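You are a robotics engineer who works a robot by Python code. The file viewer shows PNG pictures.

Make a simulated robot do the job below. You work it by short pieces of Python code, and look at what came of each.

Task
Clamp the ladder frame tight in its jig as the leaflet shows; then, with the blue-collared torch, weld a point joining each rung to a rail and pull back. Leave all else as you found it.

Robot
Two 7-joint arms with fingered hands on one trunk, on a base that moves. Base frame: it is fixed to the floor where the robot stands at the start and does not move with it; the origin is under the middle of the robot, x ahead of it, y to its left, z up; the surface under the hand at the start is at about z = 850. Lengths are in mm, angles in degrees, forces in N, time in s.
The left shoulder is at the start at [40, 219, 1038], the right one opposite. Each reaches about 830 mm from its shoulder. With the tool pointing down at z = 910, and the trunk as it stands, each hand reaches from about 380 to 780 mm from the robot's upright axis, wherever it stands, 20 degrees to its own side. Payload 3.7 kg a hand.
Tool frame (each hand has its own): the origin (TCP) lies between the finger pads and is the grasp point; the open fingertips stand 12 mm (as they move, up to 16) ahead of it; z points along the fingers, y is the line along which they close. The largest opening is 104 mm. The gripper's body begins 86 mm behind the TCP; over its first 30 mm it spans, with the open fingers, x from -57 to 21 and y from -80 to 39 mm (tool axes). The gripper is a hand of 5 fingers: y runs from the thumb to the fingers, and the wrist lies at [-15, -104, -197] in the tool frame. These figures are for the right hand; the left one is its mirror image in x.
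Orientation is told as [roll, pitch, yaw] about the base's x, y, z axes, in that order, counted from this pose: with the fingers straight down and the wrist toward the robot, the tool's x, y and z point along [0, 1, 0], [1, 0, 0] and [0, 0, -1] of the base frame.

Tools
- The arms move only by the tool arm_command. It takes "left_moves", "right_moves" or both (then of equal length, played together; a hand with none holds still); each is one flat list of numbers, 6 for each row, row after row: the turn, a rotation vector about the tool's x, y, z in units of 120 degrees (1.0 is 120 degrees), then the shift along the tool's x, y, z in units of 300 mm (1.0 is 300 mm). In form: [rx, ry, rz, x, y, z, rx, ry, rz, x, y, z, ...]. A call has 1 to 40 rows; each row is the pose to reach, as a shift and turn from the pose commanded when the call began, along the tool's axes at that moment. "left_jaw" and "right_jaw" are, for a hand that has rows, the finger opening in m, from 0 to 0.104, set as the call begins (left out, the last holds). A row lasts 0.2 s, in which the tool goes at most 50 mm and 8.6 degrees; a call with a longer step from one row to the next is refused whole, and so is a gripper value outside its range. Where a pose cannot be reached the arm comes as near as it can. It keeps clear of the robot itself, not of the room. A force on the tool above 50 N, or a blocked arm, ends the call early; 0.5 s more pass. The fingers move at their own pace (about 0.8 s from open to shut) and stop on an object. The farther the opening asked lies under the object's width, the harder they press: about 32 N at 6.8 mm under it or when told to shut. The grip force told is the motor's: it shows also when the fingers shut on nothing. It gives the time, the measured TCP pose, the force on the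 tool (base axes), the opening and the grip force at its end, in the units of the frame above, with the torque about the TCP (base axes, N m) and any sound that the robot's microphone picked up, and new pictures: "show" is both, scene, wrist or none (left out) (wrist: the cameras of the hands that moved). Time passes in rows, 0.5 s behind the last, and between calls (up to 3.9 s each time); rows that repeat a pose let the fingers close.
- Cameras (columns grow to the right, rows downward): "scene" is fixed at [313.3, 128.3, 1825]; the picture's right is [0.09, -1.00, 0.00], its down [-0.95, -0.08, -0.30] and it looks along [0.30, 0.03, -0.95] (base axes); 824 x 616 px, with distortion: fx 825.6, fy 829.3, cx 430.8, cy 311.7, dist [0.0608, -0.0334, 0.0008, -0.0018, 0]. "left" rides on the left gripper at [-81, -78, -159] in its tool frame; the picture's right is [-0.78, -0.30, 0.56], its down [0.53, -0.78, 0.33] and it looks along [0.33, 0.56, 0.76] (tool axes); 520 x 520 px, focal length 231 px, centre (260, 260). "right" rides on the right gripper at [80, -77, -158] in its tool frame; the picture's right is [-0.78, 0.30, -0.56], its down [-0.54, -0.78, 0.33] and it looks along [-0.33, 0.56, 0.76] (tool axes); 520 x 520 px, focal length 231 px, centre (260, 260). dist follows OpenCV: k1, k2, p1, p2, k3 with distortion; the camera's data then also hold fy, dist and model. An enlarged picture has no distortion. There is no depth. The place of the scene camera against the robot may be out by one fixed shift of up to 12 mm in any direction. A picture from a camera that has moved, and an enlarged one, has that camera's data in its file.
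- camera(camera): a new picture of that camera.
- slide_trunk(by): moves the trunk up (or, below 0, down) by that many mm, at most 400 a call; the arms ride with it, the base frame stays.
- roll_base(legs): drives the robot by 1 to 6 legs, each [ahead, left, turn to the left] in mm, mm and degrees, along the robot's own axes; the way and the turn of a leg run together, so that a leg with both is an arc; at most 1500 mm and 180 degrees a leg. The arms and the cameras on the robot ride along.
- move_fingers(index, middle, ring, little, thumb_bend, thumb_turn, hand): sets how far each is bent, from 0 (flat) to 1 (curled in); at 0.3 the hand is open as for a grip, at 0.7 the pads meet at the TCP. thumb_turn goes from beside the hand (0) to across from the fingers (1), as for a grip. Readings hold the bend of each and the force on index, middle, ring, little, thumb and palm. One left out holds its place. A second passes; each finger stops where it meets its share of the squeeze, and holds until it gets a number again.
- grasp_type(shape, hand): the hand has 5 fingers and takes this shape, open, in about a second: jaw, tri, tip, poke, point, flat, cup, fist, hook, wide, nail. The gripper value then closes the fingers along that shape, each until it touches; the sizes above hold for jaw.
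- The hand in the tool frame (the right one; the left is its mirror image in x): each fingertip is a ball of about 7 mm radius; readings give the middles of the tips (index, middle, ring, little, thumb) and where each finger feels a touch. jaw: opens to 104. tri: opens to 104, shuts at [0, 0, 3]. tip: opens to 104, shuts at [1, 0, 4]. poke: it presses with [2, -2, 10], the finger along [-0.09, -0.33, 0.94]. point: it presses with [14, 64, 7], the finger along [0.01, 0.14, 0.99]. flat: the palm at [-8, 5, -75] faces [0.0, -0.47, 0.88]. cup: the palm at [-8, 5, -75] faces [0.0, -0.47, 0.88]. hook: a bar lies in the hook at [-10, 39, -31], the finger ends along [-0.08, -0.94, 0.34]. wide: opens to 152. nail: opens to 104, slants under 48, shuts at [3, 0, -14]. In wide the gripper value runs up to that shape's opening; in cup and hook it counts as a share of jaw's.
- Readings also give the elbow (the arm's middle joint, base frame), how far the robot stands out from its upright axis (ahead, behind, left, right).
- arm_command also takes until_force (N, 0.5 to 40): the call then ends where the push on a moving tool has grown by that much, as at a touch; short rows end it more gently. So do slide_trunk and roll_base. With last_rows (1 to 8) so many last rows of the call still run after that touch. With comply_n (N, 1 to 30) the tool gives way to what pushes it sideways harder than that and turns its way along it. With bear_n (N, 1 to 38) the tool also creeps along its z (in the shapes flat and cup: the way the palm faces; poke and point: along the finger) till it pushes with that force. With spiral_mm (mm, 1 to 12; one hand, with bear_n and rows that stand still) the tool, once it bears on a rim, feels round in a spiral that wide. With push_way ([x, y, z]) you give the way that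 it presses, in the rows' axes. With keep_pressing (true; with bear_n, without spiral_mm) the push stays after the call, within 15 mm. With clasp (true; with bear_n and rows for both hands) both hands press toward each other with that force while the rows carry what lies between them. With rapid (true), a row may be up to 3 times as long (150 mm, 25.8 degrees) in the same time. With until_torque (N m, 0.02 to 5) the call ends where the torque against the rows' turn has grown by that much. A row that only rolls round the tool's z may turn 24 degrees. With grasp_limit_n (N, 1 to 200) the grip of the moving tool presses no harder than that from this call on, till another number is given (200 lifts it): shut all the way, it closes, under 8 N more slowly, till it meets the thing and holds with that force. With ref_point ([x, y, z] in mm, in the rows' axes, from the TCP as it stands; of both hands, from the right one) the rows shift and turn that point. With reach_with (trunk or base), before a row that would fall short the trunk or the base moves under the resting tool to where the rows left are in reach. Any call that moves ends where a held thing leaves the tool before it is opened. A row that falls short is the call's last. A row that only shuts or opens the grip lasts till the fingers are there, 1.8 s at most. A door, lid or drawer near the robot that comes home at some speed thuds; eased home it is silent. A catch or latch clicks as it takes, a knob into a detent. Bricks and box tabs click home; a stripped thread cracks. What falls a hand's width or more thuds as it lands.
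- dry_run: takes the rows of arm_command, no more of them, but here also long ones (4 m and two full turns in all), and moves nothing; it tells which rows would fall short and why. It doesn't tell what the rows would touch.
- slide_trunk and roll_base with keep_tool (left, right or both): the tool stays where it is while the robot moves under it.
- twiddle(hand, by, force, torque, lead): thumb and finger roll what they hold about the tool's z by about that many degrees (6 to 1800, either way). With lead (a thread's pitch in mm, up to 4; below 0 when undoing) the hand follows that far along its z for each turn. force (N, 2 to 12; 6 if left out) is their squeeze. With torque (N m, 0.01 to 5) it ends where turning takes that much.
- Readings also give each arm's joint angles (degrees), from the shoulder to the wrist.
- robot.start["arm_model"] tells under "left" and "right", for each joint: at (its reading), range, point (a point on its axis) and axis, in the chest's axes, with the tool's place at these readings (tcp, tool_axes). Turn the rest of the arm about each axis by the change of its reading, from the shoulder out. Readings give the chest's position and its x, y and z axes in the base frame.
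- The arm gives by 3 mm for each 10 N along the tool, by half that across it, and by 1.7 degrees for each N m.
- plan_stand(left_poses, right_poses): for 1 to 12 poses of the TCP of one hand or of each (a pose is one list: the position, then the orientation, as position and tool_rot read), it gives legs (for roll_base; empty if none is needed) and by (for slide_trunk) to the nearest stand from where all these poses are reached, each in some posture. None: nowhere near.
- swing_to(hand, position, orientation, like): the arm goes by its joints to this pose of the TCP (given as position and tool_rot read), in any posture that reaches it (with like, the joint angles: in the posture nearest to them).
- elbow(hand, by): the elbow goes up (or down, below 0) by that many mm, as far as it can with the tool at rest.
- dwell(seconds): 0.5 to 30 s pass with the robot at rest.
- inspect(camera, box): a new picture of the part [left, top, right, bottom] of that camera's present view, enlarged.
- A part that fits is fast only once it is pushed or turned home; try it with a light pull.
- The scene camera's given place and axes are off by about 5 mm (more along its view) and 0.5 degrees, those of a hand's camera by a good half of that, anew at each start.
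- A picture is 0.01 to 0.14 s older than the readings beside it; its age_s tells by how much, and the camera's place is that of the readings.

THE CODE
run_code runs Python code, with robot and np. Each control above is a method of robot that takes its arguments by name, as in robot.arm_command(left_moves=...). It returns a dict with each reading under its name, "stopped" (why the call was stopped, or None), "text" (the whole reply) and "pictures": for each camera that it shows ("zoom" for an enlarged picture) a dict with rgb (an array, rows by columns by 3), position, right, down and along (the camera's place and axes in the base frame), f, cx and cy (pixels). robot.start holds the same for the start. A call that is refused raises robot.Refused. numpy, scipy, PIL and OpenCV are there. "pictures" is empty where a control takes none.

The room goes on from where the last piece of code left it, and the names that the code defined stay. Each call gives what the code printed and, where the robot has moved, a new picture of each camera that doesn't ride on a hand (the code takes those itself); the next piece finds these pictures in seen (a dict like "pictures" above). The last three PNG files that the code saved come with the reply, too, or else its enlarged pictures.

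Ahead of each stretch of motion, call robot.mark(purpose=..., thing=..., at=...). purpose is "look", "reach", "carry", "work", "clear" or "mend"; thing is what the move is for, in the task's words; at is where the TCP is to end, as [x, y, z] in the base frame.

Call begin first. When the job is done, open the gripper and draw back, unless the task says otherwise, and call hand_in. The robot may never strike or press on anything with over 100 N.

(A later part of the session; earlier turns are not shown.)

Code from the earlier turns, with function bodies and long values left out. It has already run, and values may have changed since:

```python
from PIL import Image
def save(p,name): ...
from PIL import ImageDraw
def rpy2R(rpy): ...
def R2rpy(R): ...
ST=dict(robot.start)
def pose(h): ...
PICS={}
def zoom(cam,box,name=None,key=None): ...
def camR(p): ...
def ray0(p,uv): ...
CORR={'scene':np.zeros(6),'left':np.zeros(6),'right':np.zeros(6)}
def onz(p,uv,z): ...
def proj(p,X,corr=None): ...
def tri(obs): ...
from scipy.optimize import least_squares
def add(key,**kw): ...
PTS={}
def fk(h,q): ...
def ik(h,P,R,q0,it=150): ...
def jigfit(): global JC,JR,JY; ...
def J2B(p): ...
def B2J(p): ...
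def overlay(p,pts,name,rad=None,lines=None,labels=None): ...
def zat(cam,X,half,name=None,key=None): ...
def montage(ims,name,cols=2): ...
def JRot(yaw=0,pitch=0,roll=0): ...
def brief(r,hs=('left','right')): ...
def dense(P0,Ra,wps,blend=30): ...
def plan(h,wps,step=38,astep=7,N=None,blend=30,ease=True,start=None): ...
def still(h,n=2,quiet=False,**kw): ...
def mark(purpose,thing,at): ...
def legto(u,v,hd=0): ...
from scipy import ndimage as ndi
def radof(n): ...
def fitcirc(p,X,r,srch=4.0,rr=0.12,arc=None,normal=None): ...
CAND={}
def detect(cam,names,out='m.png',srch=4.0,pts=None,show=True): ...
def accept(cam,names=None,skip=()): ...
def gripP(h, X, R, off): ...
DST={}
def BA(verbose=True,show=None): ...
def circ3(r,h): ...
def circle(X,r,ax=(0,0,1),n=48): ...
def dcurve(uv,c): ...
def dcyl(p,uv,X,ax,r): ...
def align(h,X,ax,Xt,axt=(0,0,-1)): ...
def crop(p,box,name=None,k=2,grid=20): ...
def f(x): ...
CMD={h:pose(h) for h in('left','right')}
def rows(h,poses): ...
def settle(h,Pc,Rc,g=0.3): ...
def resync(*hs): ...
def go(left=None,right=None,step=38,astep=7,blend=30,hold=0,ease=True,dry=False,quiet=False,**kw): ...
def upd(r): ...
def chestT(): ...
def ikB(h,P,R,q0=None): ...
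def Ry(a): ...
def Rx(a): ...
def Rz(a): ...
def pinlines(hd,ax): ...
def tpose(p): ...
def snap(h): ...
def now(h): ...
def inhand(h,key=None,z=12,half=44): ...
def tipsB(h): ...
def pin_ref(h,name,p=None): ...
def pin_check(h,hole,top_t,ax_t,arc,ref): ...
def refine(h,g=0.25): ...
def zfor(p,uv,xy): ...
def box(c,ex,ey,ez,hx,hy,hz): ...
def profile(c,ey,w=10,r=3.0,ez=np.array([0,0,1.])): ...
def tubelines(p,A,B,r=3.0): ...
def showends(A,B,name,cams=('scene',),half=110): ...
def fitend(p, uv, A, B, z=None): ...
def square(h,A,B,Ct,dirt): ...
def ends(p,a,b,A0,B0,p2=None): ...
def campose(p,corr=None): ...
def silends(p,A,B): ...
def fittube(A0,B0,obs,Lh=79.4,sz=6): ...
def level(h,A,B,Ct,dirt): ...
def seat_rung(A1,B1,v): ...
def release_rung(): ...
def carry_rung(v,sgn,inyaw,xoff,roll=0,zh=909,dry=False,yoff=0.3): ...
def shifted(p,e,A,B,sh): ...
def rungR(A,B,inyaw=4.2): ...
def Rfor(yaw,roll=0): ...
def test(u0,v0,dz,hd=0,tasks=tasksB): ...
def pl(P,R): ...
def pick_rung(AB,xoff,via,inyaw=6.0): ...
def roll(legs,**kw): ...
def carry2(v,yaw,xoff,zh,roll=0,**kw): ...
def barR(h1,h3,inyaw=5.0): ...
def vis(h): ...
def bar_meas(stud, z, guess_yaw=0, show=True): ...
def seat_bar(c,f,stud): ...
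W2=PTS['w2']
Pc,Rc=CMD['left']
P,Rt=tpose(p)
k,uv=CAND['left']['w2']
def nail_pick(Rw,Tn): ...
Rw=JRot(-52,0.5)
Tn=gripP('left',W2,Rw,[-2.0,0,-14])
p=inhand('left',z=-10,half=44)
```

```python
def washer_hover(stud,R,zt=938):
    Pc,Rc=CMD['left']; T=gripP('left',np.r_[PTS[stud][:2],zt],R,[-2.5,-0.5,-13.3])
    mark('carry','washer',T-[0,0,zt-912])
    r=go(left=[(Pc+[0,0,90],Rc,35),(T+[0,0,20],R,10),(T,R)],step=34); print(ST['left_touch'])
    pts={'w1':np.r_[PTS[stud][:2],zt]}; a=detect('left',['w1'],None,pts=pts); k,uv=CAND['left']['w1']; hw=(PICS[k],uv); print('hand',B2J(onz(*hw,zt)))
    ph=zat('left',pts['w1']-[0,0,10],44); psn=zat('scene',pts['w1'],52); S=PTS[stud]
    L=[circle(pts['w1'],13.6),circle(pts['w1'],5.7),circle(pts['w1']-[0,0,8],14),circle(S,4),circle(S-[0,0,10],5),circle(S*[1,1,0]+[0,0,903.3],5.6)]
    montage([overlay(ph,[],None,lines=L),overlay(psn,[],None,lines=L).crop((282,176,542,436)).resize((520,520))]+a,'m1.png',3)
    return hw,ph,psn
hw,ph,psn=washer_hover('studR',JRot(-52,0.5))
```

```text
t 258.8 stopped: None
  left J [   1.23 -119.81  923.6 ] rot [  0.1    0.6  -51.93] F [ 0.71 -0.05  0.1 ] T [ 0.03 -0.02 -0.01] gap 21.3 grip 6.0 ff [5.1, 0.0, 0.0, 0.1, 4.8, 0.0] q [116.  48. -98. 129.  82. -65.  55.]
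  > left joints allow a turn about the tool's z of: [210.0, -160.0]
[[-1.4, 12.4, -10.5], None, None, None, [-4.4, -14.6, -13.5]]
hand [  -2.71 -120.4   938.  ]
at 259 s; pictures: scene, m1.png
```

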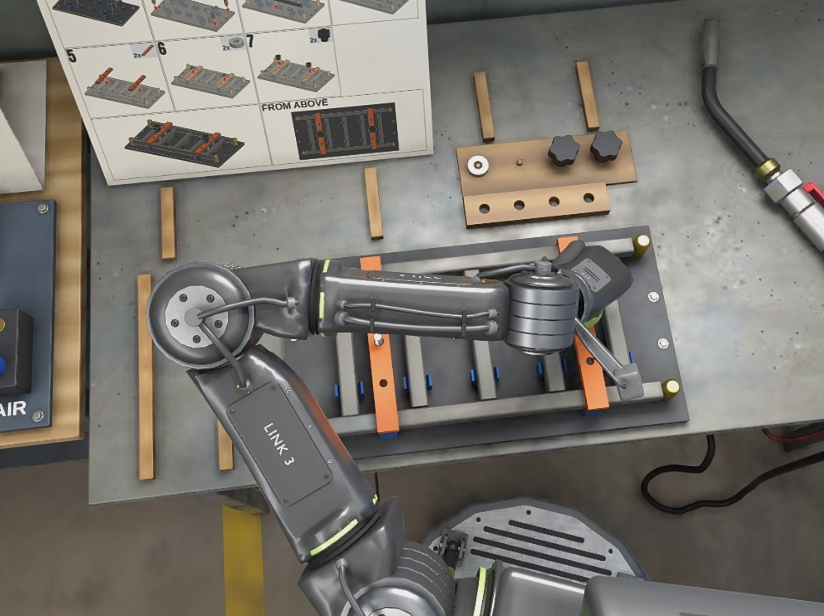

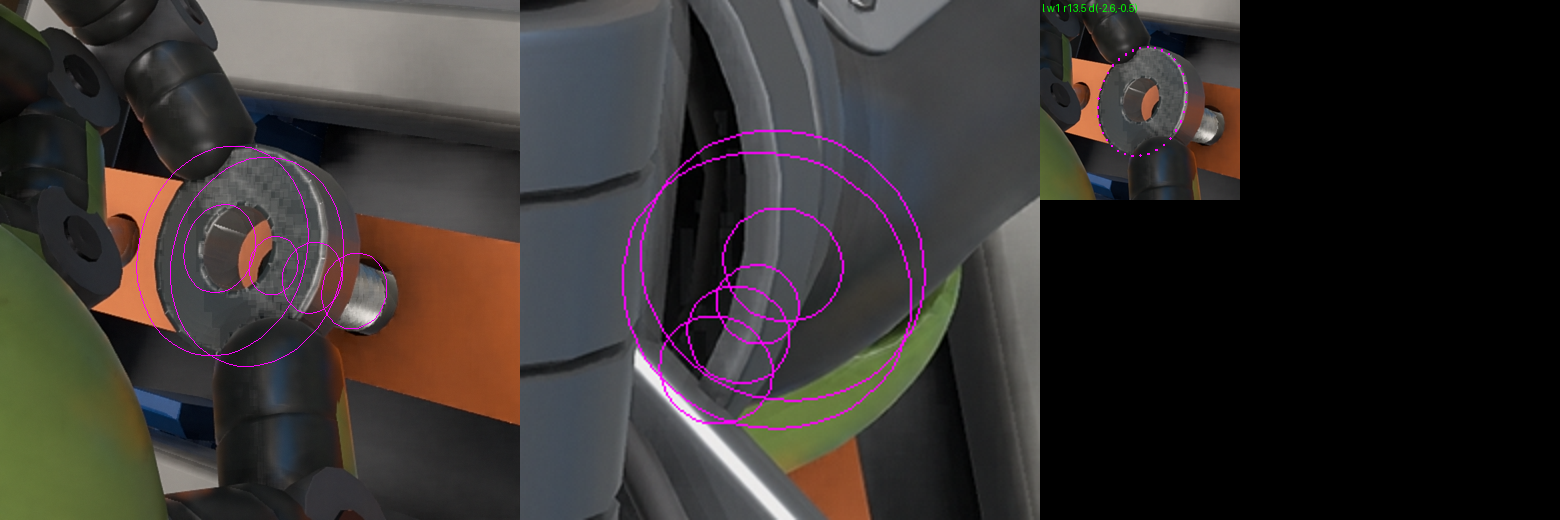

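```python
for n,(u,v) in dict(bRf=(-50,-120),bRr=(50,-120),bLf=(-50,120),bLr=(50,120)).items(): PTS[n]=J2B([u,v,903.3])
a=detect('scene',['bRf','bLf','bRr','bLr','pFL'],None); b=detect('left',['bRf','bRr','pFR','pRR','bLf','studL'],None); montage(a+b,'m1.png',6)
```

```text
at 259 s; pictures: m1.png
```

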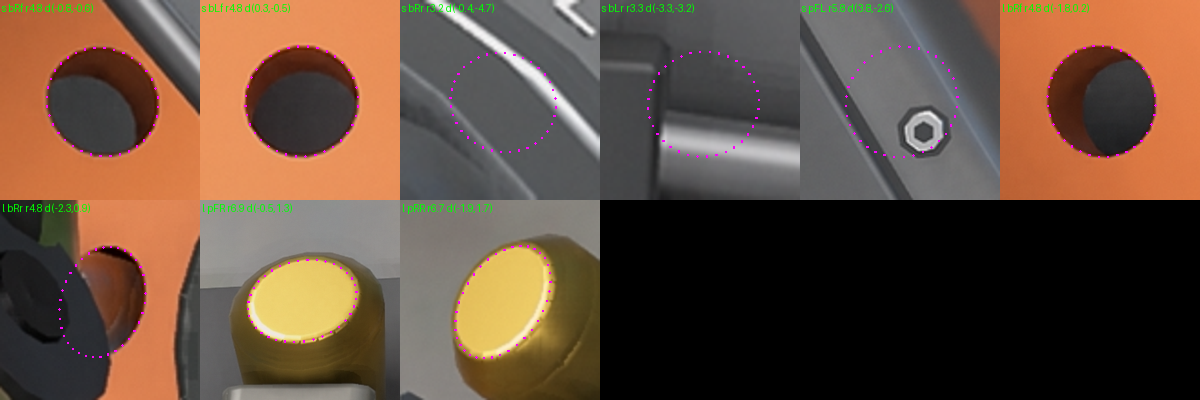

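```python
for n in('bRf','bLf'):
    k,uv=CAND['scene'][n]; PTS[n]=onz(PICS[k],uv,903.3)
def localize(cam,names):
    ob=[(PICS[CAND[cam][n][0]],PTS[n],CAND[cam][n][1]) for n in names]; p0=ob[0][0]; key=(cam,)+tuple(float(v) for v in np.round(p0['position'],1))
    def f(x): return np.r_[np.concatenate([(proj(p,X,{cam:CORR[cam]+x})-uv)/2 for p,X,uv in ob]),x[:3]/1.0,x[3:]/0.12]
    s=least_squares(f,np.zeros(6),jac='3-point'); DST[key]=s.x; print('cam shift J',JR.T@camR(p0)@s.x[:3],s.x[3:],'res',s.fun[:-6].round(1))
localize('left',['bRf','pFR','pRR'])
def heldcircle(hw,zt_tool):
    P=vis('left'); Rt=now('left')[1]; X=onz(*hw,P[2]-zt_tool); print('held at',B2J(X),'in tool',Rt.T@(X-P)); return X
X=heldcircle(hw,-13.3); S=PTS['studR']
L=[circle(X,13.6),circle(X,5.7),circle(X-[0,0,8],14),circle(S,4),circle(S-[0,0,10],5),circle(S*[1,1,0]+[0,0,903.3],5.6)]
overlay(ph,[],'m1.png',lines=L)
```

```text
cam shift J [ 0.4  -0.61  1.01] [ 0.07 -0.02  0.03] res [-0.5 -0.   0.4 -0.1 -0.1 -0.2]
held at [   0.33 -121.4   935.67] in tool [ -1.96   1.   -13.32]
at 259 s; pictures: m1.png
```

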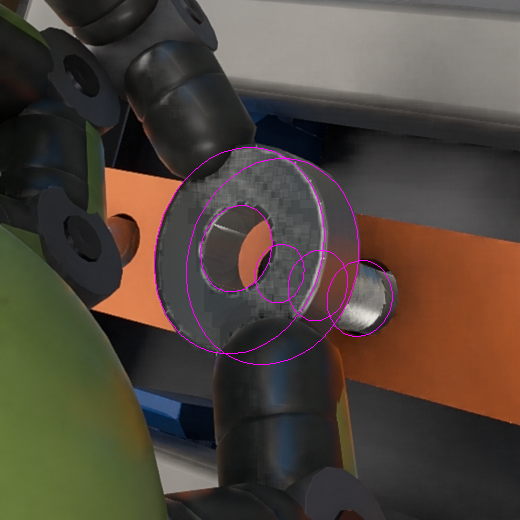

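```python
def seat_washer(X,stud):
    Pc,Rc=CMD['left']; d=PTS[stud]-X; d[2]=0; T=Pc+d
    r=go(left=[(T-[0,0,0.5],Rc,0.3),(T-[0,0,X[2]-911.3+1.5],Rc)],step=3,ease=False,until_force=3)
    print(ST['left_touch'],B2J(now('left')[0])); save(inhand('left',z=-10),'m1.png')
seat_washer(X,'studR')
```

```text
t 261.1 stopped: None
  left J [   2.31 -117.59  898.3 ] rot [  0.1    0.6  -51.93] F [-0.03  0.82  1.2 ] T [ 0.   -0.03 -0.02] gap 21.8 grip 6.2 ff [6.8, 0.0, 0.0, 0.0, 6.6, 0.0] q [113.  49. -99. 131.  77. -64.  57.]
  > left joints allow a turn about the tool's z of: [210.0, -160.0]
[[-0.9, 12.5, -9.9], None, None, None, [-4.2, -14.4, -11.7]] [   0.8  -116.96  897.05]
at 261 s; pictures: scene, m1.png
```

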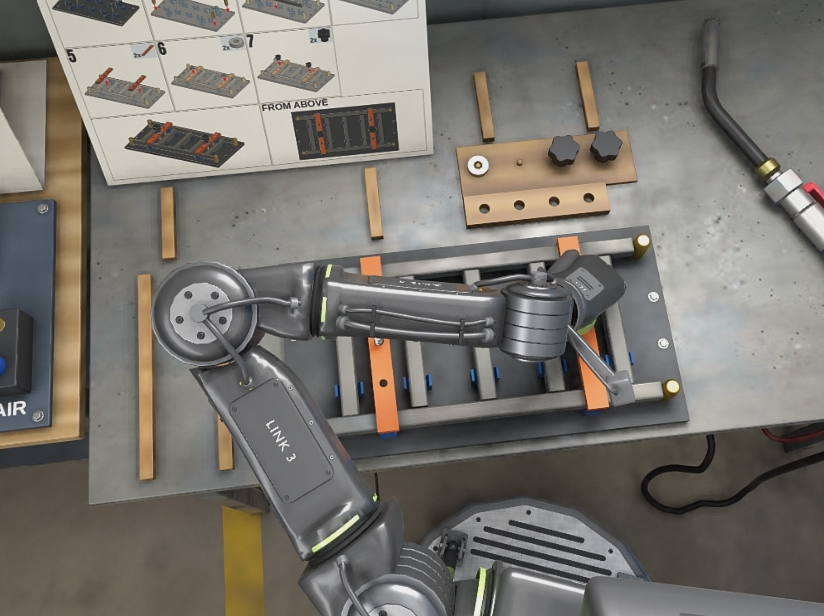

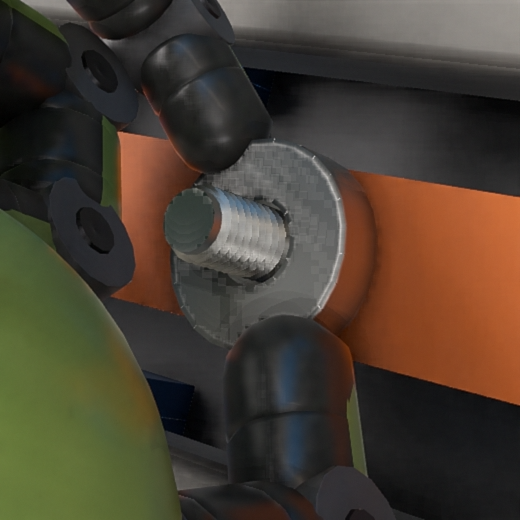

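```python
Pc,Rc=CMD['left']; mark('clear','washer',Pc+[0,0,45])
still('left',1,left_jaw=0.039,quiet=True); refine('left'); Pc,Rc=CMD['left']
W1=PTS['w1']; Tn=gripP('left',W1,Rw,[-2.0,0,-14])
mark('reach','washer',Tn)
go(left=[(Pc+[0,0,55],Rc,25),(Tn+[0,0,70],Rw,28),(Tn+[0,0,15],Rw)],step=34); refine('left'); print(ST['left_fingertips'])
detect('left',['w1'],'m1.png'); p=snap('left')
P,Rt=tpose(p); k,uv=CAND['left']['w1']; print('washer in tool',Rt.T@(onz(PICS[k],uv,W1[2])-P),B2J(P),B2J(CMD['left'][0]))
zat('scene',PTS['studR'],52,'m2.png')
```

```text
t 265.4 stopped: None
  left J [233.05 -29.1  862.9 ] rot [  0.1    0.6  -51.93] F [-0.05 -0.71  1.  ] T [-0.04  0.01  0.  ] gap 38.6 grip 0.0 ff [0.1, 0.1, 0.0, 0.0, 0.0, 0.0] q [ 101.   53. -100.   86.   96.  -53.    1.]
  > left joints allow a turn about the tool's z of: [80.0, -160.0]
[[-1.9, 27.0, -13.6], [8.9, -3.7, -47.2], [25.0, -6.7, -56.0], [37.1, -7.9, -61.5], [-0.7, -26.6, -14.4]]
washer in tool [-1.38 -0.48 -1.72] [232.48 -29.1  861.47] [233.16 -28.9  863.22]
at 265 s; pictures: scene, m1.png, m2.png
```

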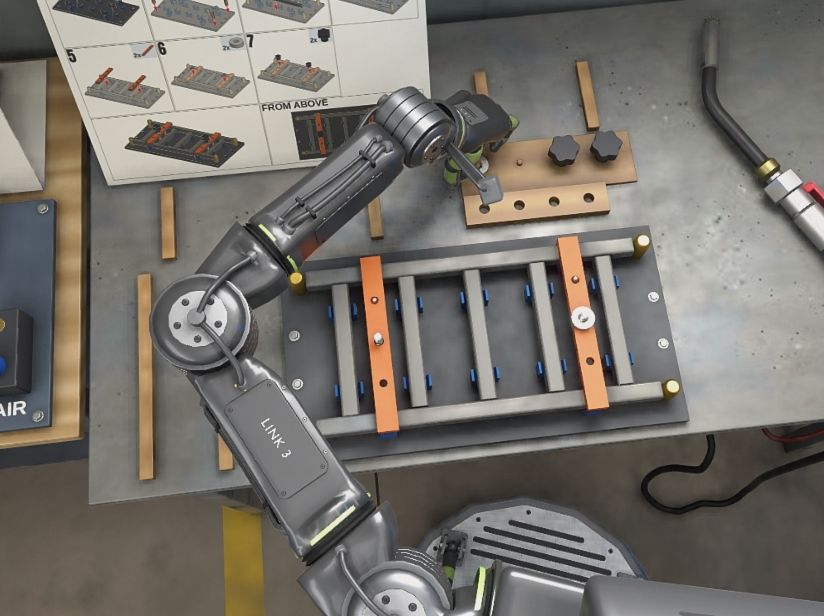

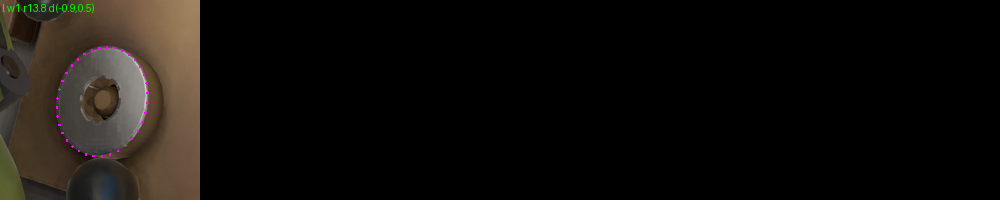

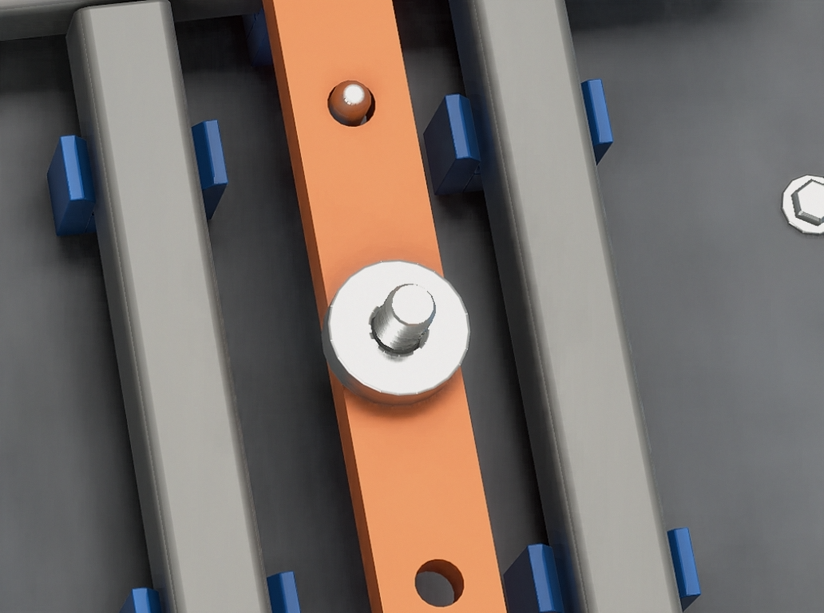

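```python
nail_pick(Rw,Tn)
if ST['left_finger forces'][0]>2 and ST['left_finger forces'][4]>2:
    hw,ph,psn=washer_hover('studL',JRot(-75,0.5))
    b=detect('left',['bLf','bLr','pFL','pRL','bRf','studR'],'m2.png')
```

```text
t 267.1 stopped: stopped in row 5 (left hand): the force on the tool changed by as much as was asked; the commanded pose now lies on the row's line, as far along as the tool got
  left J [234.07 -29.62 849.  ] rot [ -0.3    0.4  -51.83] F [ 0.11 -0.43  1.3 ] T [-0.03 -0.03  0.02] gap 38.2 grip 0.0 ff [1.1, 0.0, 0.0, 0.0, 0.1, 0.1] q [ 99.  53. -99.  86.  96. -52.   0.]
  > left joints allow a turn about the tool's z of: [80.0, -160.0]
  > stopped in row 5 (left hand): the force on the tool changed by as much as was asked; the commanded pose now lies on the row's line, as far along as the tool got
[[-4.3, 23.6, -6.8], None, None, None, None] [234.75 -29.88 849.2 ]
t 269.4 stopped: None
  left J [233.87 -29.58 848.6 ] rot [ -0.3    0.2  -51.93] F [-0.18  1.57  3.4 ] T [-0.03 -0.    0.  ] gap 21.4 grip 6.1 ff [9.5, 0.0, 0.0, 0.1, 7.9, 0.1] q [ 99.  53. -99.  86.  96. -52.   0.]
  > left joints allow a turn about the tool's z of: [80.0, -160.0]
[[-2.7, 13.0, -10.5], None, None, None, [-4.7, -14.5, -13.4]] [[-3.2, 17.6, -13.6], [9.1, -2.7, -59.3], [25.6, -4.9, -64.9], [37.1, -6.0, -70.2], [-2.7, -19.4, -15.4]]
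t 270.5 stopped: None
  left J [235.12 -28.51 856.2 ] rot [ -0.4    0.3  -51.83] F [ 1.2  -0.15  0.6 ] T [ 0.02 -0.04  0.01] gap 20.9 grip 6.0 ff [6.1, 0.0, 0.1, 0.0, 5.9, 0.0] q [ 99.  53. -99.  86.  96. -52.   0.]
  > left joints allow a turn about the tool's z of: [80.0, -160.0]
[[-3.0, 13.3, -11.6], None, None, None, [-4.1, -14.7, -13.0]] [[-3.5, 16.6, -12.5], [9.1, -2.7, -59.3], [25.6, -4.9, -64.9], [37.1, -6.0, -70.2], [-2.7, -19.4, -15.4]]
t 274.2 stopped: None
  left J [  2.67 120.7  925.2 ] rot [  0.     0.9  -75.03] F [ 0.71  0.46 -0.4 ] T [ 0.01 -0.02  0.01] gap 20.8 grip 6.4 ff [6.8, 0.1, 0.0, 0.0, 6.5, 0.0] q [108.  96. -85. 126. 116. -76. -22.]
  > left joints allow a turn about the tool's z of: [170.0, -50.0]
[[-1.6, 13.6, -11.2], None, None, None, [-3.1, -13.3, -11.8]]
hand [ -0.69 120.28 938.  ]
at 274 s; pictures: scene, m1.png, m2.png
```

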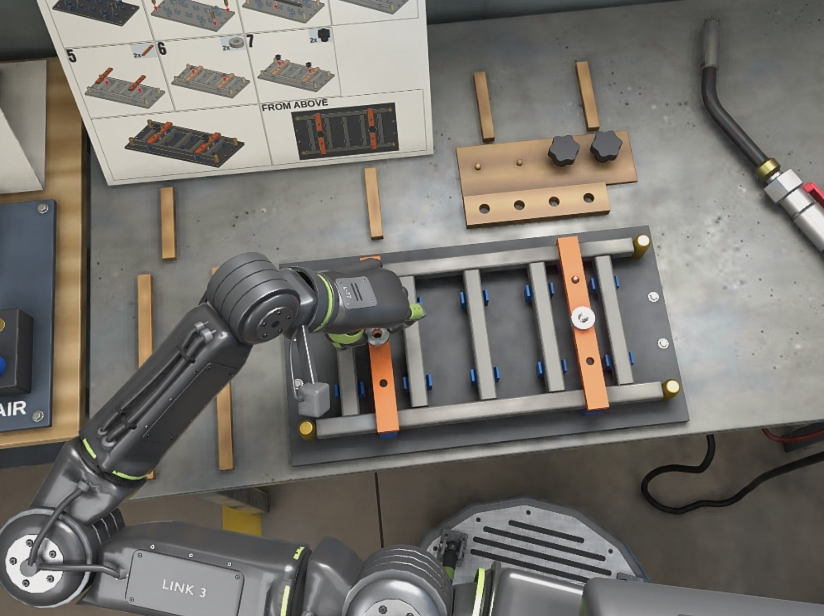

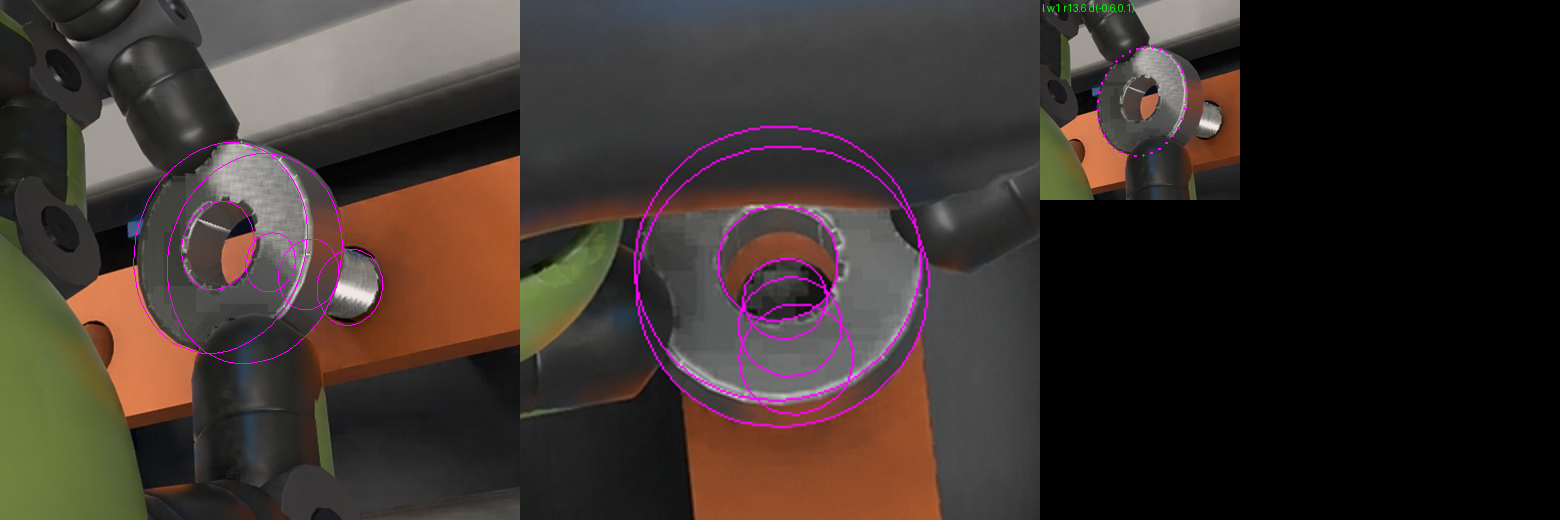

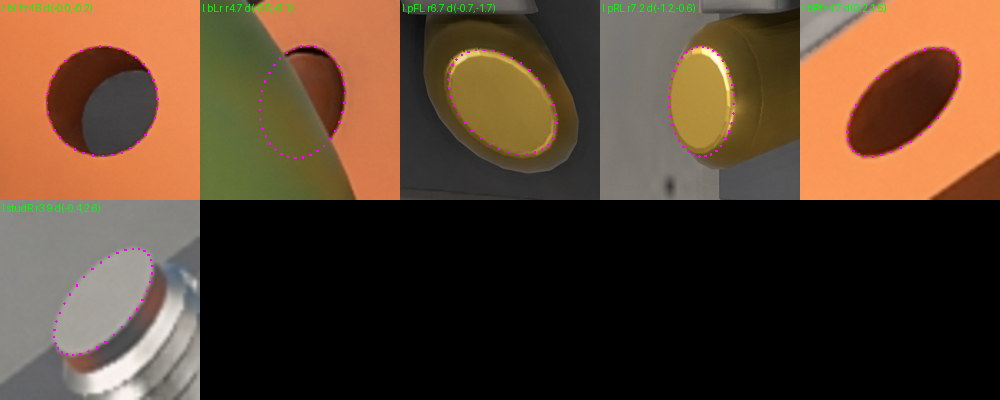

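```python
seat_washer(J2B([-0.5,120.1,938.2]),'studL')
def starfit(p,X,z):
    # outline of the knob's top face -> centre, lobe radius, flute radius, lobe direction (jig frame)
    img=ndi.gaussian_filter(p['rgb'].astype(float).mean(2),1.0); gy,gx=np.gradient(img); G=np.hypot(gx,gy); t=np.linspace(0,2*np.pi,180,endpoint=False)
    def curve(x,r0=18.3,a=1.9):
        r=r0+a*np.cos(6*(t-x[2])); return proj(p,np.array([X[0]+x[0],X[1]+x[1],z])+np.c_[r*np.cos(t),r*np.sin(t),0*t]@JR.T)
    def sc(x):
        c=curve(x,*x[3:]); return -(ndi.map_coordinates(G,[c[:,1],c[:,0]],order=1)**0.5).mean()
    best=min((sc([a,b,c]),a,b,c) for a in np.arange(-3,3.1,.5) for b in np.arange(-3,3.1,.5) for c in np.radians(np.arange(0,60,5)))
    from scipy.optimize import minimize
    x0=np.array([*best[1:],18.3,1.9]); m=minimize(sc,x0,method='Nelder-Mead',options=dict(initial_simplex=x0+np.r_[np.zeros((1,5)),np.diag([.3,.3,.04,.3,.3])])); x=m.x
    C=np.array([X[0]+x[0],X[1]+x[1],z]); im=Image.fromarray(p['rgb']).copy(); d=ImageDraw.Draw(im)
    for q in curve(x,*x[3:])[::2]: d.point(tuple(q),fill=(255,0,255)); d.point((q[0]+1,q[1]),fill=(255,0,255))
    u,v=proj(p,C); print('star',B2J(C),'lobe dir',round(np.degrees(x[2])%60,1),'r',x[3:]); return C,np.degrees(x[2])%60,im.crop((int(u-150),int(v-150),int(u+150),int(v+150)))
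p=zat('scene',J2B([231,-167,880]),52,None,'S_kn')
K1,a1,i1=starfit(p,J2B([231,-140,886.5]),886.5); K2,a2,i2=starfit(p,J2B([231,-195,886.5]),886.5)
K1l,_,i3=starfit(PICS['L3'],J2B([231,-140,886.5]),886.5); K2l,_,i4=starfit(PICS['L3'],J2B([231,-195,886.5]),886.5)
montage([i1,i2,i3,i4],'m2.png',4)
for a_,b_ in((K1,K1l),(K2,K2l)): X,e=tri([(p,proj(p,a_)),(PICS['L3'],proj(PICS['L3'],b_))]); print(B2J(X),e)
```

```text
t 276.5 stopped: None
  left J [  3.02 120.93 898.2 ] rot [  0.1    0.8  -75.03] F [-0.1   0.02  2.4 ] T [-0.03 -0.   -0.04] gap 21.3 grip 5.9 ff [7.4, 0.1, 0.0, 0.0, 7.6, 0.0] q [107.  98. -89. 128. 114. -72. -24.]
  > left joints allow a turn about the tool's z of: [170.0, -40.0]
[[-1.2, 12.7, -10.4], None, None, None, [-2.7, -13.2, -13.0]] [  3.04 121.08 897.84]
star [ 232.3  -139.97  886.5 ] lobe dir 30.0 r [17.8   1.73]
star [ 232.36 -195.2   886.5 ] lobe dir 29.7 r [17.71  1.79]
star [ 232.38 -140.07  886.5 ] lobe dir 30.1 r [17.86  1.75]
star [ 232.4  -195.15  886.5 ] lobe dir 29.4 r [17.83  1.83]
[ 232.38 -140.03  886.43] [0.06, 0.06]
[ 232.24 -195.12  886.71] [0.02, 0.02]
at 277 s; pictures: scene, m1.png, m2.png
```

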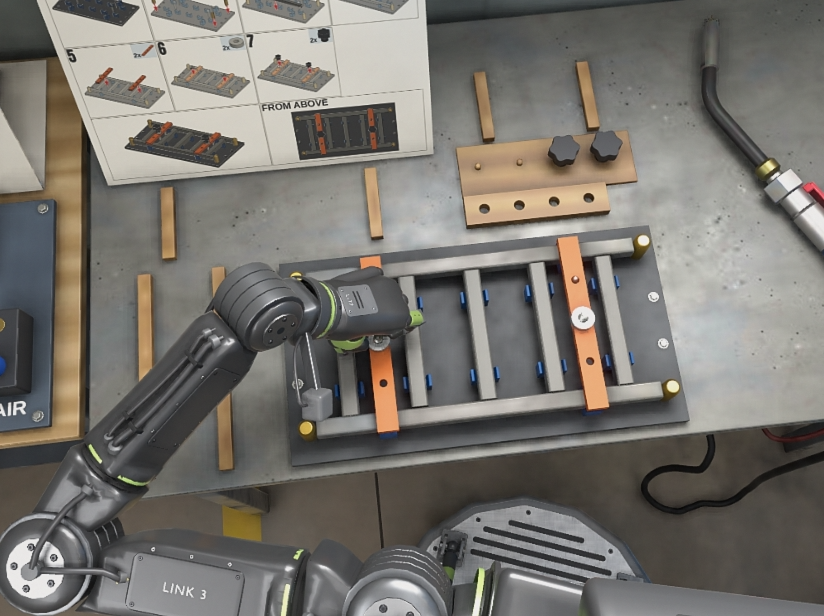

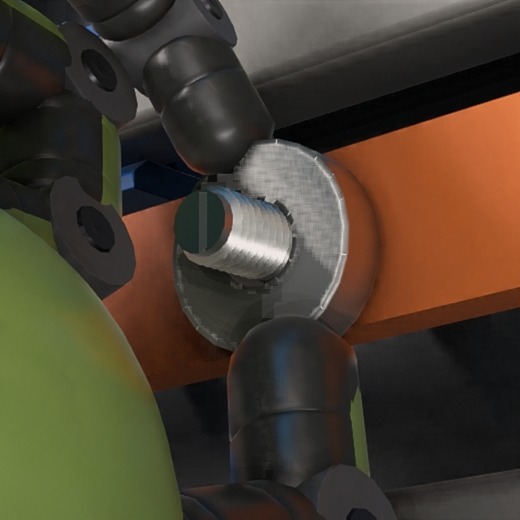

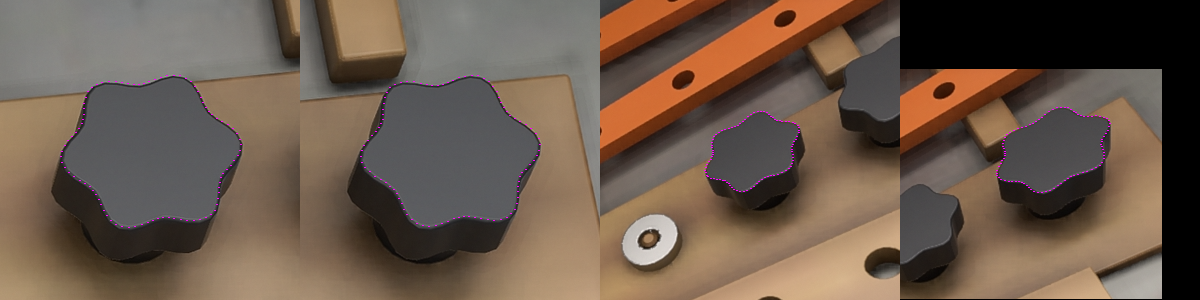

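```python
Pc,Rc=CMD['left']; mark('clear','washer',Pc+[0,0,45])
still('left',1,left_jaw=0.039,quiet=True); refine('left'); Pc,Rc=CMD['left']
K1=J2B([232.35,-140.0,886.5]);K2=J2B([232.3,-195.15,886.6])
Rk=JRot(-60,-1.5); Tk=gripP('left',K2-[0,0,7.5],Rk,[0,-0.3,3.7])
mark('reach','knob',Tk)
go(left=[(Pc+[0,0,62],Rc,25),(Tk+[0,0,80],Rk,25),(Tk+[0,0,50],Rk)],step=38); refine('left')
r=upd(robot.grasp_type(shape='tip',hand='left'))
go(left=[(Tk+[0,0,22],Rk)],step=6,left_jaw=0.048,hold=2); refine('left'); print(ST['left_fingertips'])
p=inhand('left',z=15,half=60); Kh,ah,im=starfit(p,B2J(K2)@JR.T+JC,K2[2]); P,Rt=tpose(p); print('in tool',Rt.T@(Kh-P)); overlay(p,tipsB('left'),'m2.png',7)
```

```text
t 281.9 stopped: None
  left J [ 231.4  -196.52  932.3 ] rot [  0.1   -1.4  -60.23] F [-0.09  0.53 -0.7 ] T [-0.02  0.04 -0.02] gap 40.0 grip 0.1 ff [0.0, 0.0, 0.1, 0.0, 0.0, 0.0] q [103.  27. -94.  66. 100. -58.  -2.]
  > left joints allow a turn about the tool's z of: [40.0, -120.0]
t 284.8 stopped: None
  left J [ 232.59 -196.67  904.6 ] rot [  0.1   -1.5  -60.33] F [-0.61 -0.48 -0.1 ] T [ 0.    0.01 -0.03] gap 47.0 grip 0.0 ff [0.0, 0.0, 0.0, 0.0, 0.0, 0.0] q [101.  28. -96.  68. 100. -55.  -1.]
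  > left joints allow a turn about the tool's z of: [40.0, -120.0]
[[-0.5, 30.1, 3.6], [9.6, -4.4, -46.6], [25.1, -7.3, -55.1], [35.8, -7.8, -60.9], [-0.2, -32.0, 2.0]]
star [ 231.84 -194.12  886.6 ] lobe dir 29.9 r [17.83  1.72]
in tool [-0.84 -1.2  16.83]
at 285 s; pictures: scene, m2.png
```

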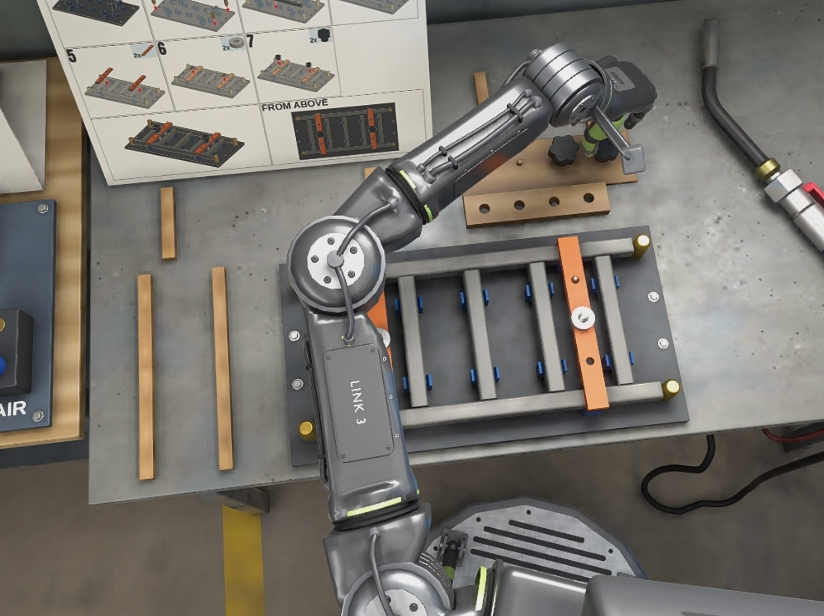

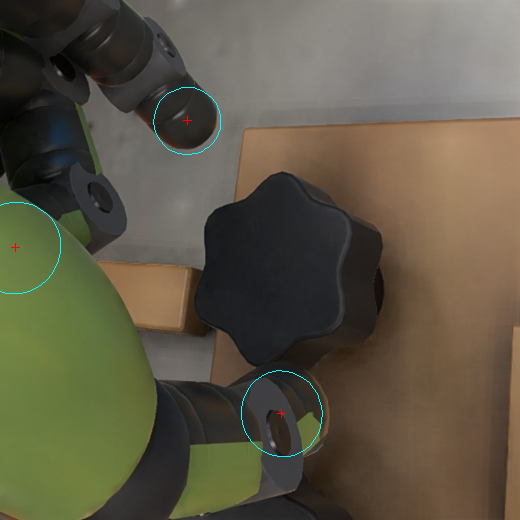

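```python
Tk=gripP('left',K2-[0,0,7.5],Rk,[-0.3,-0.7,3.4])
go(left=[(Tk,Rk)],step=10,quiet=True); refine('left')
r=still('left',2,left_jaw=0.024,grasp_limit_n=10); print(ST['left_touch'],ST['left_fingertips'],B2J(now('left')[0]))
kref=inhand('left',z=5,half=50); Kh,ah,im=starfit(kref,K2,K2[2]); P,Rt=tpose(kref); print('in tool',Rt.T@(Kh-P)); save(kref,'m2.png')
```

```text
t 287.5 stopped: None
  left J [ 233.58 -195.85  883.2 ] rot [  0.2   -1.4  -60.23] F [ 0.8  -0.07 -0.1 ] T [-0.01 -0.03  0.  ] gap 33.0 grip 10.1 ff [8.3, 0.0, 0.0, 0.0, 8.3, 0.0] q [ 99.  28. -96.  69.  98. -53.  -0.]
  > left joints allow a turn about the tool's z of: [50.0, -120.0]
[[-0.7, 18.3, 4.9], None, None, None, [-1.1, -20.1, 2.7]] [[-0.9, 22.1, 3.6], [8.5, -3.6, -54.8], [24.5, -6.4, -62.0], [36.3, -7.1, -67.9], [0.1, -24.7, 2.9]] [ 232.95 -196.57  883.59]
star [ 233.33 -197.    886.6 ] lobe dir 30.5 r [18.01  1.74]
in tool [ 0.13  0.63 -2.99]
at 288 s; pictures: scene, m2.png
```

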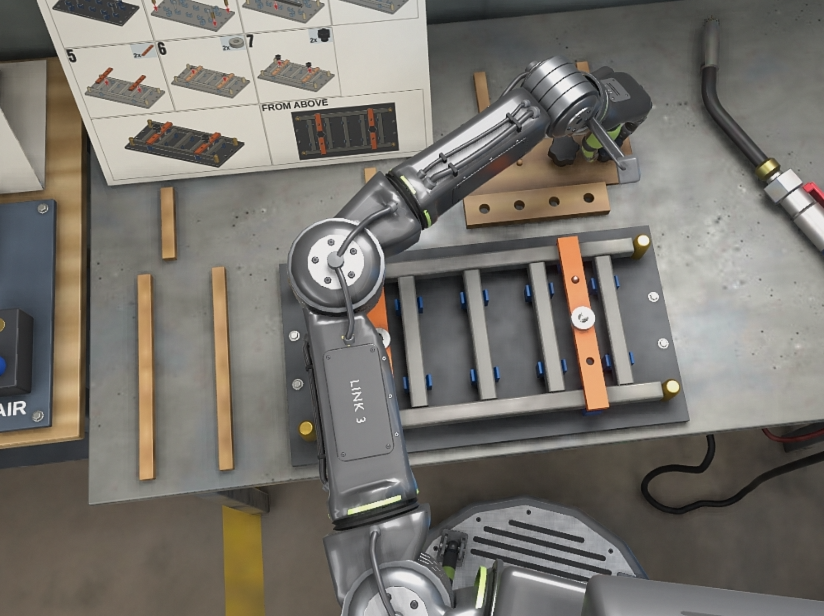

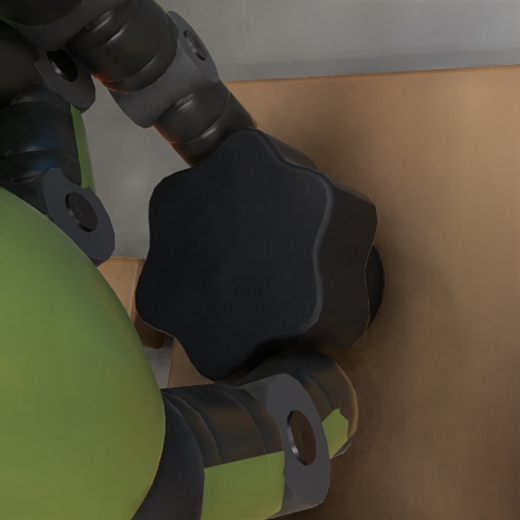

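```python
def knoblines(top,ax=np.array([0,0,-1.])): return [circle(top,19.7,ax),circle(top+ax*15,19.7,ax),circle(top+ax*31,11,ax)]
def knob_hover(K,stud,dyaw=0,zt=961):
    Pc,Rc=CMD['left']; Q=Rz(dyaw); T=np.r_[PTS[stud][:2],zt]+Q@(Pc-K)
    mark('carry','knob',T-[0,0,8])
    r=go(left=[(Pc+[0,0,98],Rc,35),(T+[0,0,20],Q@Rc,10),(T,Q@Rc)],step=34); print(ST['left_touch'])
knob_hover(K2,'studR')
b=detect('left',['bRf','pFR','pRR','bRr'],'m1.png'); localize('left',['bRf','pFR','pRR'])
ph=inhand('left',z=15,half=50); P=vis('left'); Rt=now('left')[1]; print(B2J(P))
Kh,ah,im=starfit(ph,np.r_[PTS['studR'][:2],0],P[2]+3.8); print('in tool',Rt.T@(Kh-P)); S=PTS['studR']
L=knoblines(Kh)+[circle(S,4),circle(S*[1,1,0]+[0,0,911.3],13.6)]
montage([Image.fromarray(kref['rgb']),overlay(ph,[],None,lines=L)],'m2.png')
overlay(zat('scene',Kh-[0,0,20],52),[],'m3.png',lines=L)
```

```text
t 290.6 stopped: None
  left J [   0.43 -120.26  957.6 ] rot [  0.    -1.3  -60.23] F [ 0.65  0.17 -1.4 ] T [-0.01  0.   -0.03] gap 33.1 grip 9.8 ff [8.3, 0.1, 0.0, 0.0, 8.5, 0.0] q [120.  50. -96. 127.  91. -62.  42.]
  > left joints allow a turn about the tool's z of: [200.0, -170.0]
[[0.3, 17.8, 4.3], None, None, None, [-1.1, -19.2, 2.8]]
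cam shift J [-0.2  -0.1   0.08] [-0.02 -0.   -0.04] res [ 0.2 -0.1 -0.  -0.2 -0.2  0.4]
[  -0.12 -120.66  957.18]
star [  -0.23 -120.86  960.98] lobe dir 31.7 r [17.93  1.7 ]
in tool [-0.2  0.2 -3.8]
at 291 s; pictures: scene, m1.png, m2.png, m3.png
```

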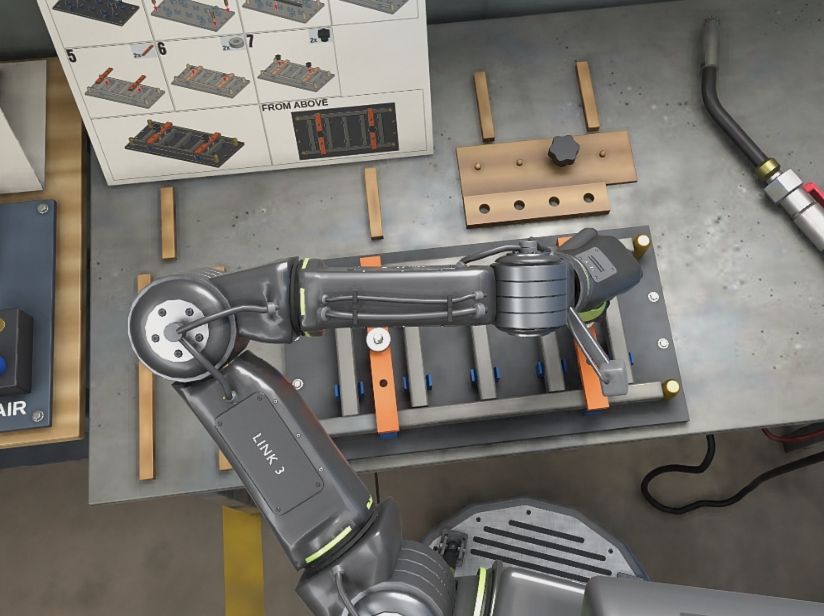

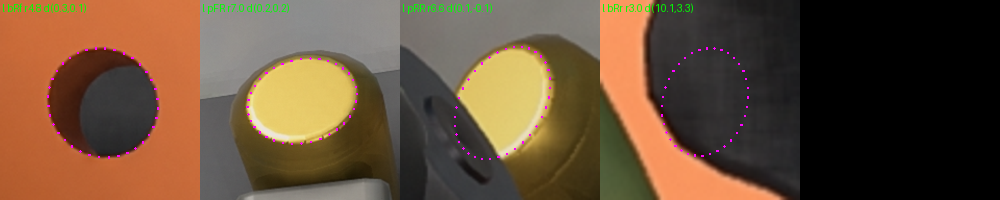

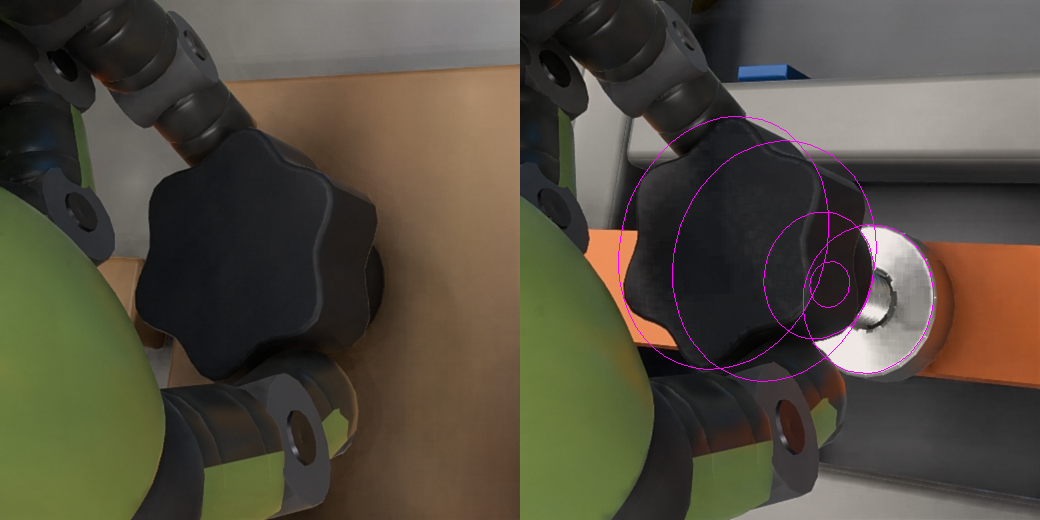

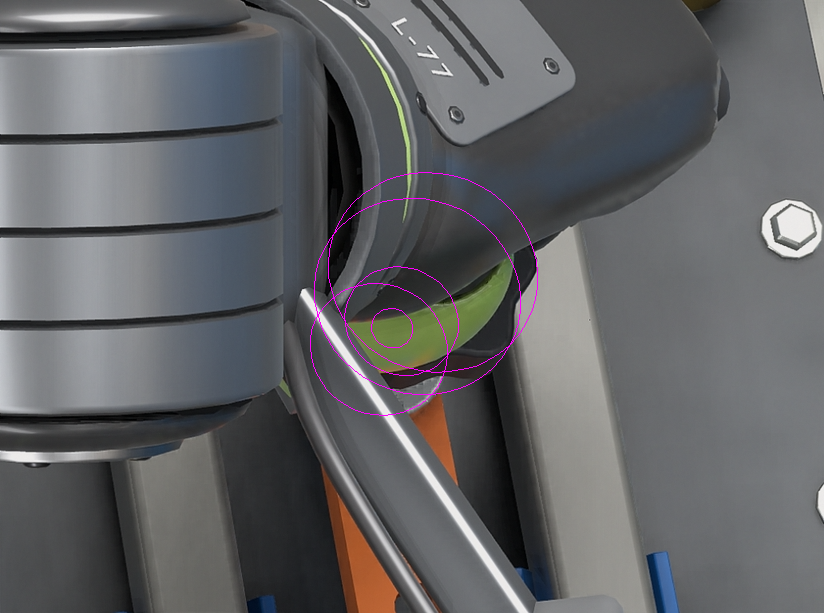

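```python
Pc,Rc=CMD['left']; T=Pc+JR@[0.3,0.55,0]
r=go(left=[(T-[0,0,1],Rc,0.4),(T-[0,0,19],Rc)],step=2.2,ease=False,until_force=4); print(ST['left_touch'],B2J(now('left')[0]))
save(inhand('left',z=15,half=50),'m1.png')
```

```text
t 292.9 stopped: stopped in row 9 (left hand): the force on the tool changed by as much as was asked; the commanded pose now lies on the row's line, as far along as the tool got
  left J [   0.04 -119.15  944.9 ] rot [  0.    -1.3  -60.23] F [-1.32  1.5   0.3 ] T [-0.01 -0.01  0.  ] gap 32.0 grip 10.1 ff [8.7, 0.0, 0.0, 0.0, 9.5, 0.0] q [118.  51. -97. 128.  88. -61.  42.]
  > left joints allow a turn about the tool's z of: [200.0, -170.0]
  > stopped in row 9 (left hand): the force on the tool changed by as much as was asked; the commanded pose now lies on the row's line, as far along as the tool got
[[0.4, 17.0, 3.7], None, None, None, [-1.8, -19.6, 2.8]] [   1.09 -120.3   944.98]
at 293 s; pictures: scene, m1.png
```

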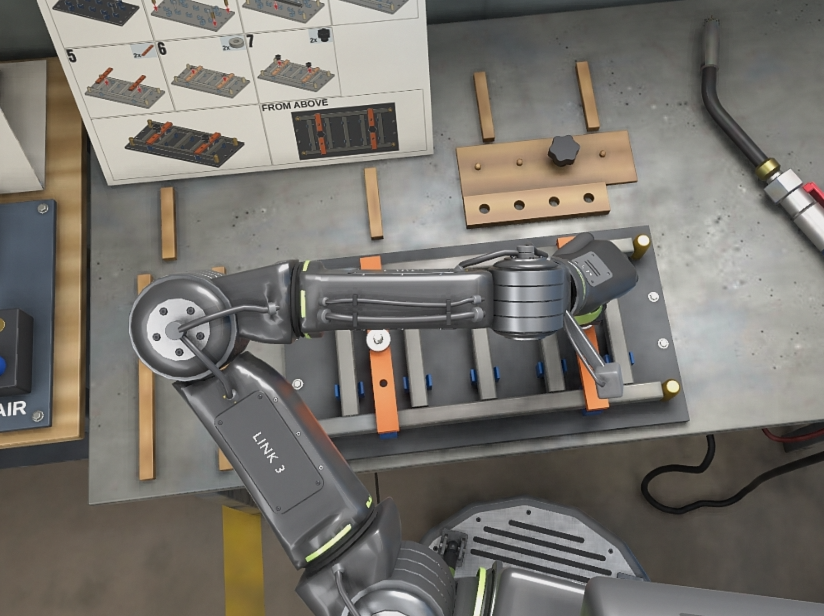

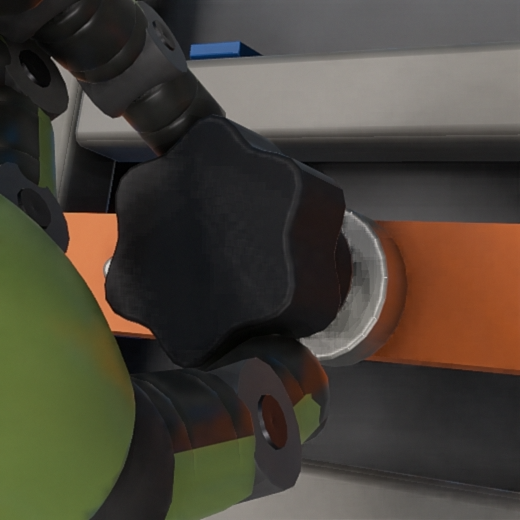

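```python
print(list(PICS.keys()))
p=snap('scene'); save(p,'s.png')
k=zat('scene',np.r_[PTS['studR'][:2],935],55,'k.png','kR0')
w=inhand('left','kRw0',z=5,half=60); save(w,'w.png')
```

```text
['L0a', 'L0b', 'R0a', 'S0a', 'S0b', 'S0c', 'R0b', 'L0c', 'S0d', 's1', 's2', 's3', 's4', 's5', 's6', 's7', 's8', 's9', 's10', 's11', 's12', 's13', 's14', 's15', 'l16', 'l17', 'l18', 'l19', 'l20', 'l21', 'l22', 'l23', 'r24', 'r25', 'r26', 'r27', 'r28', 'r29', 'r30', 'r31', 'r32', 'r33', 'r34', 'r35', 'r36', 'r37', 'r38', 'r39', 'r40', 'r41', 'r42', 'r43', 'r44', 'r45', 's46', 's47', 'r48', 'r49', 'r50', 'r51', 'r52', 'r53', 'r54', 'r55', 'r56', 'r57', 'r58', 'r59', 'r60', 'r61', 'r62', 'r63', 'r64', 'Rlost', 'r65', 'r66', 'r67', 'r68', 'r69', 'r70', 'r71', 'r72', 'Slost', 's73', 's74', 'r75', 'r76', 'r_lie', 's_lie', 'r77', 'r78', 'r79', 'r80', 'r81', 'l82', 'l83', 'l84', 'l85', 'l86', 'l87', 'l88', 'S1a', 'S1b', 'S1c', 'S1d', 'l_rail1', 'S2a', 's89', 's90', 's91', 's92', 'l93', 'l94', 'l95', 'l96', 'l97', 'l98', 'r99', 'r100', 'r101', 'r102', 'r103', 'r104', 'r105', 'r106', 'l107', 'l108', 'l109', 'l110', 'l111', 'l112', 'l113', 'l114', 'l115', 'l116', 's117', 's118', 's119', 'S3bar', 'L3', 'l120', 'l121', 'l122', 'l123', 'l124', 'l125', 'l126', 'l127', 'l128', 'l129', 'l130', 'l131', 's132', 's133', 's134', 'l135', 'l136', 'l137', 'l138', 's139', 's140', 's141', 'L_knob', 'L_torch', 'L_full1', 'S_w2', 'S_kn', 'l142', 'l143', 'l144', 'l145', 'l146', 'l147', 'l148', 'l149', 's150', 's151', 's152', 's153', 's154', 'l155', 'l156', 'l157', 'l158', 'l159', 'l160', 'l161', 'l162', 'l163', 'l164', 'l165', 'l166', 'l167', 'l168', 'l169', 'l170']
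at 293 s; pictures: s.png, k.png, w.png
```

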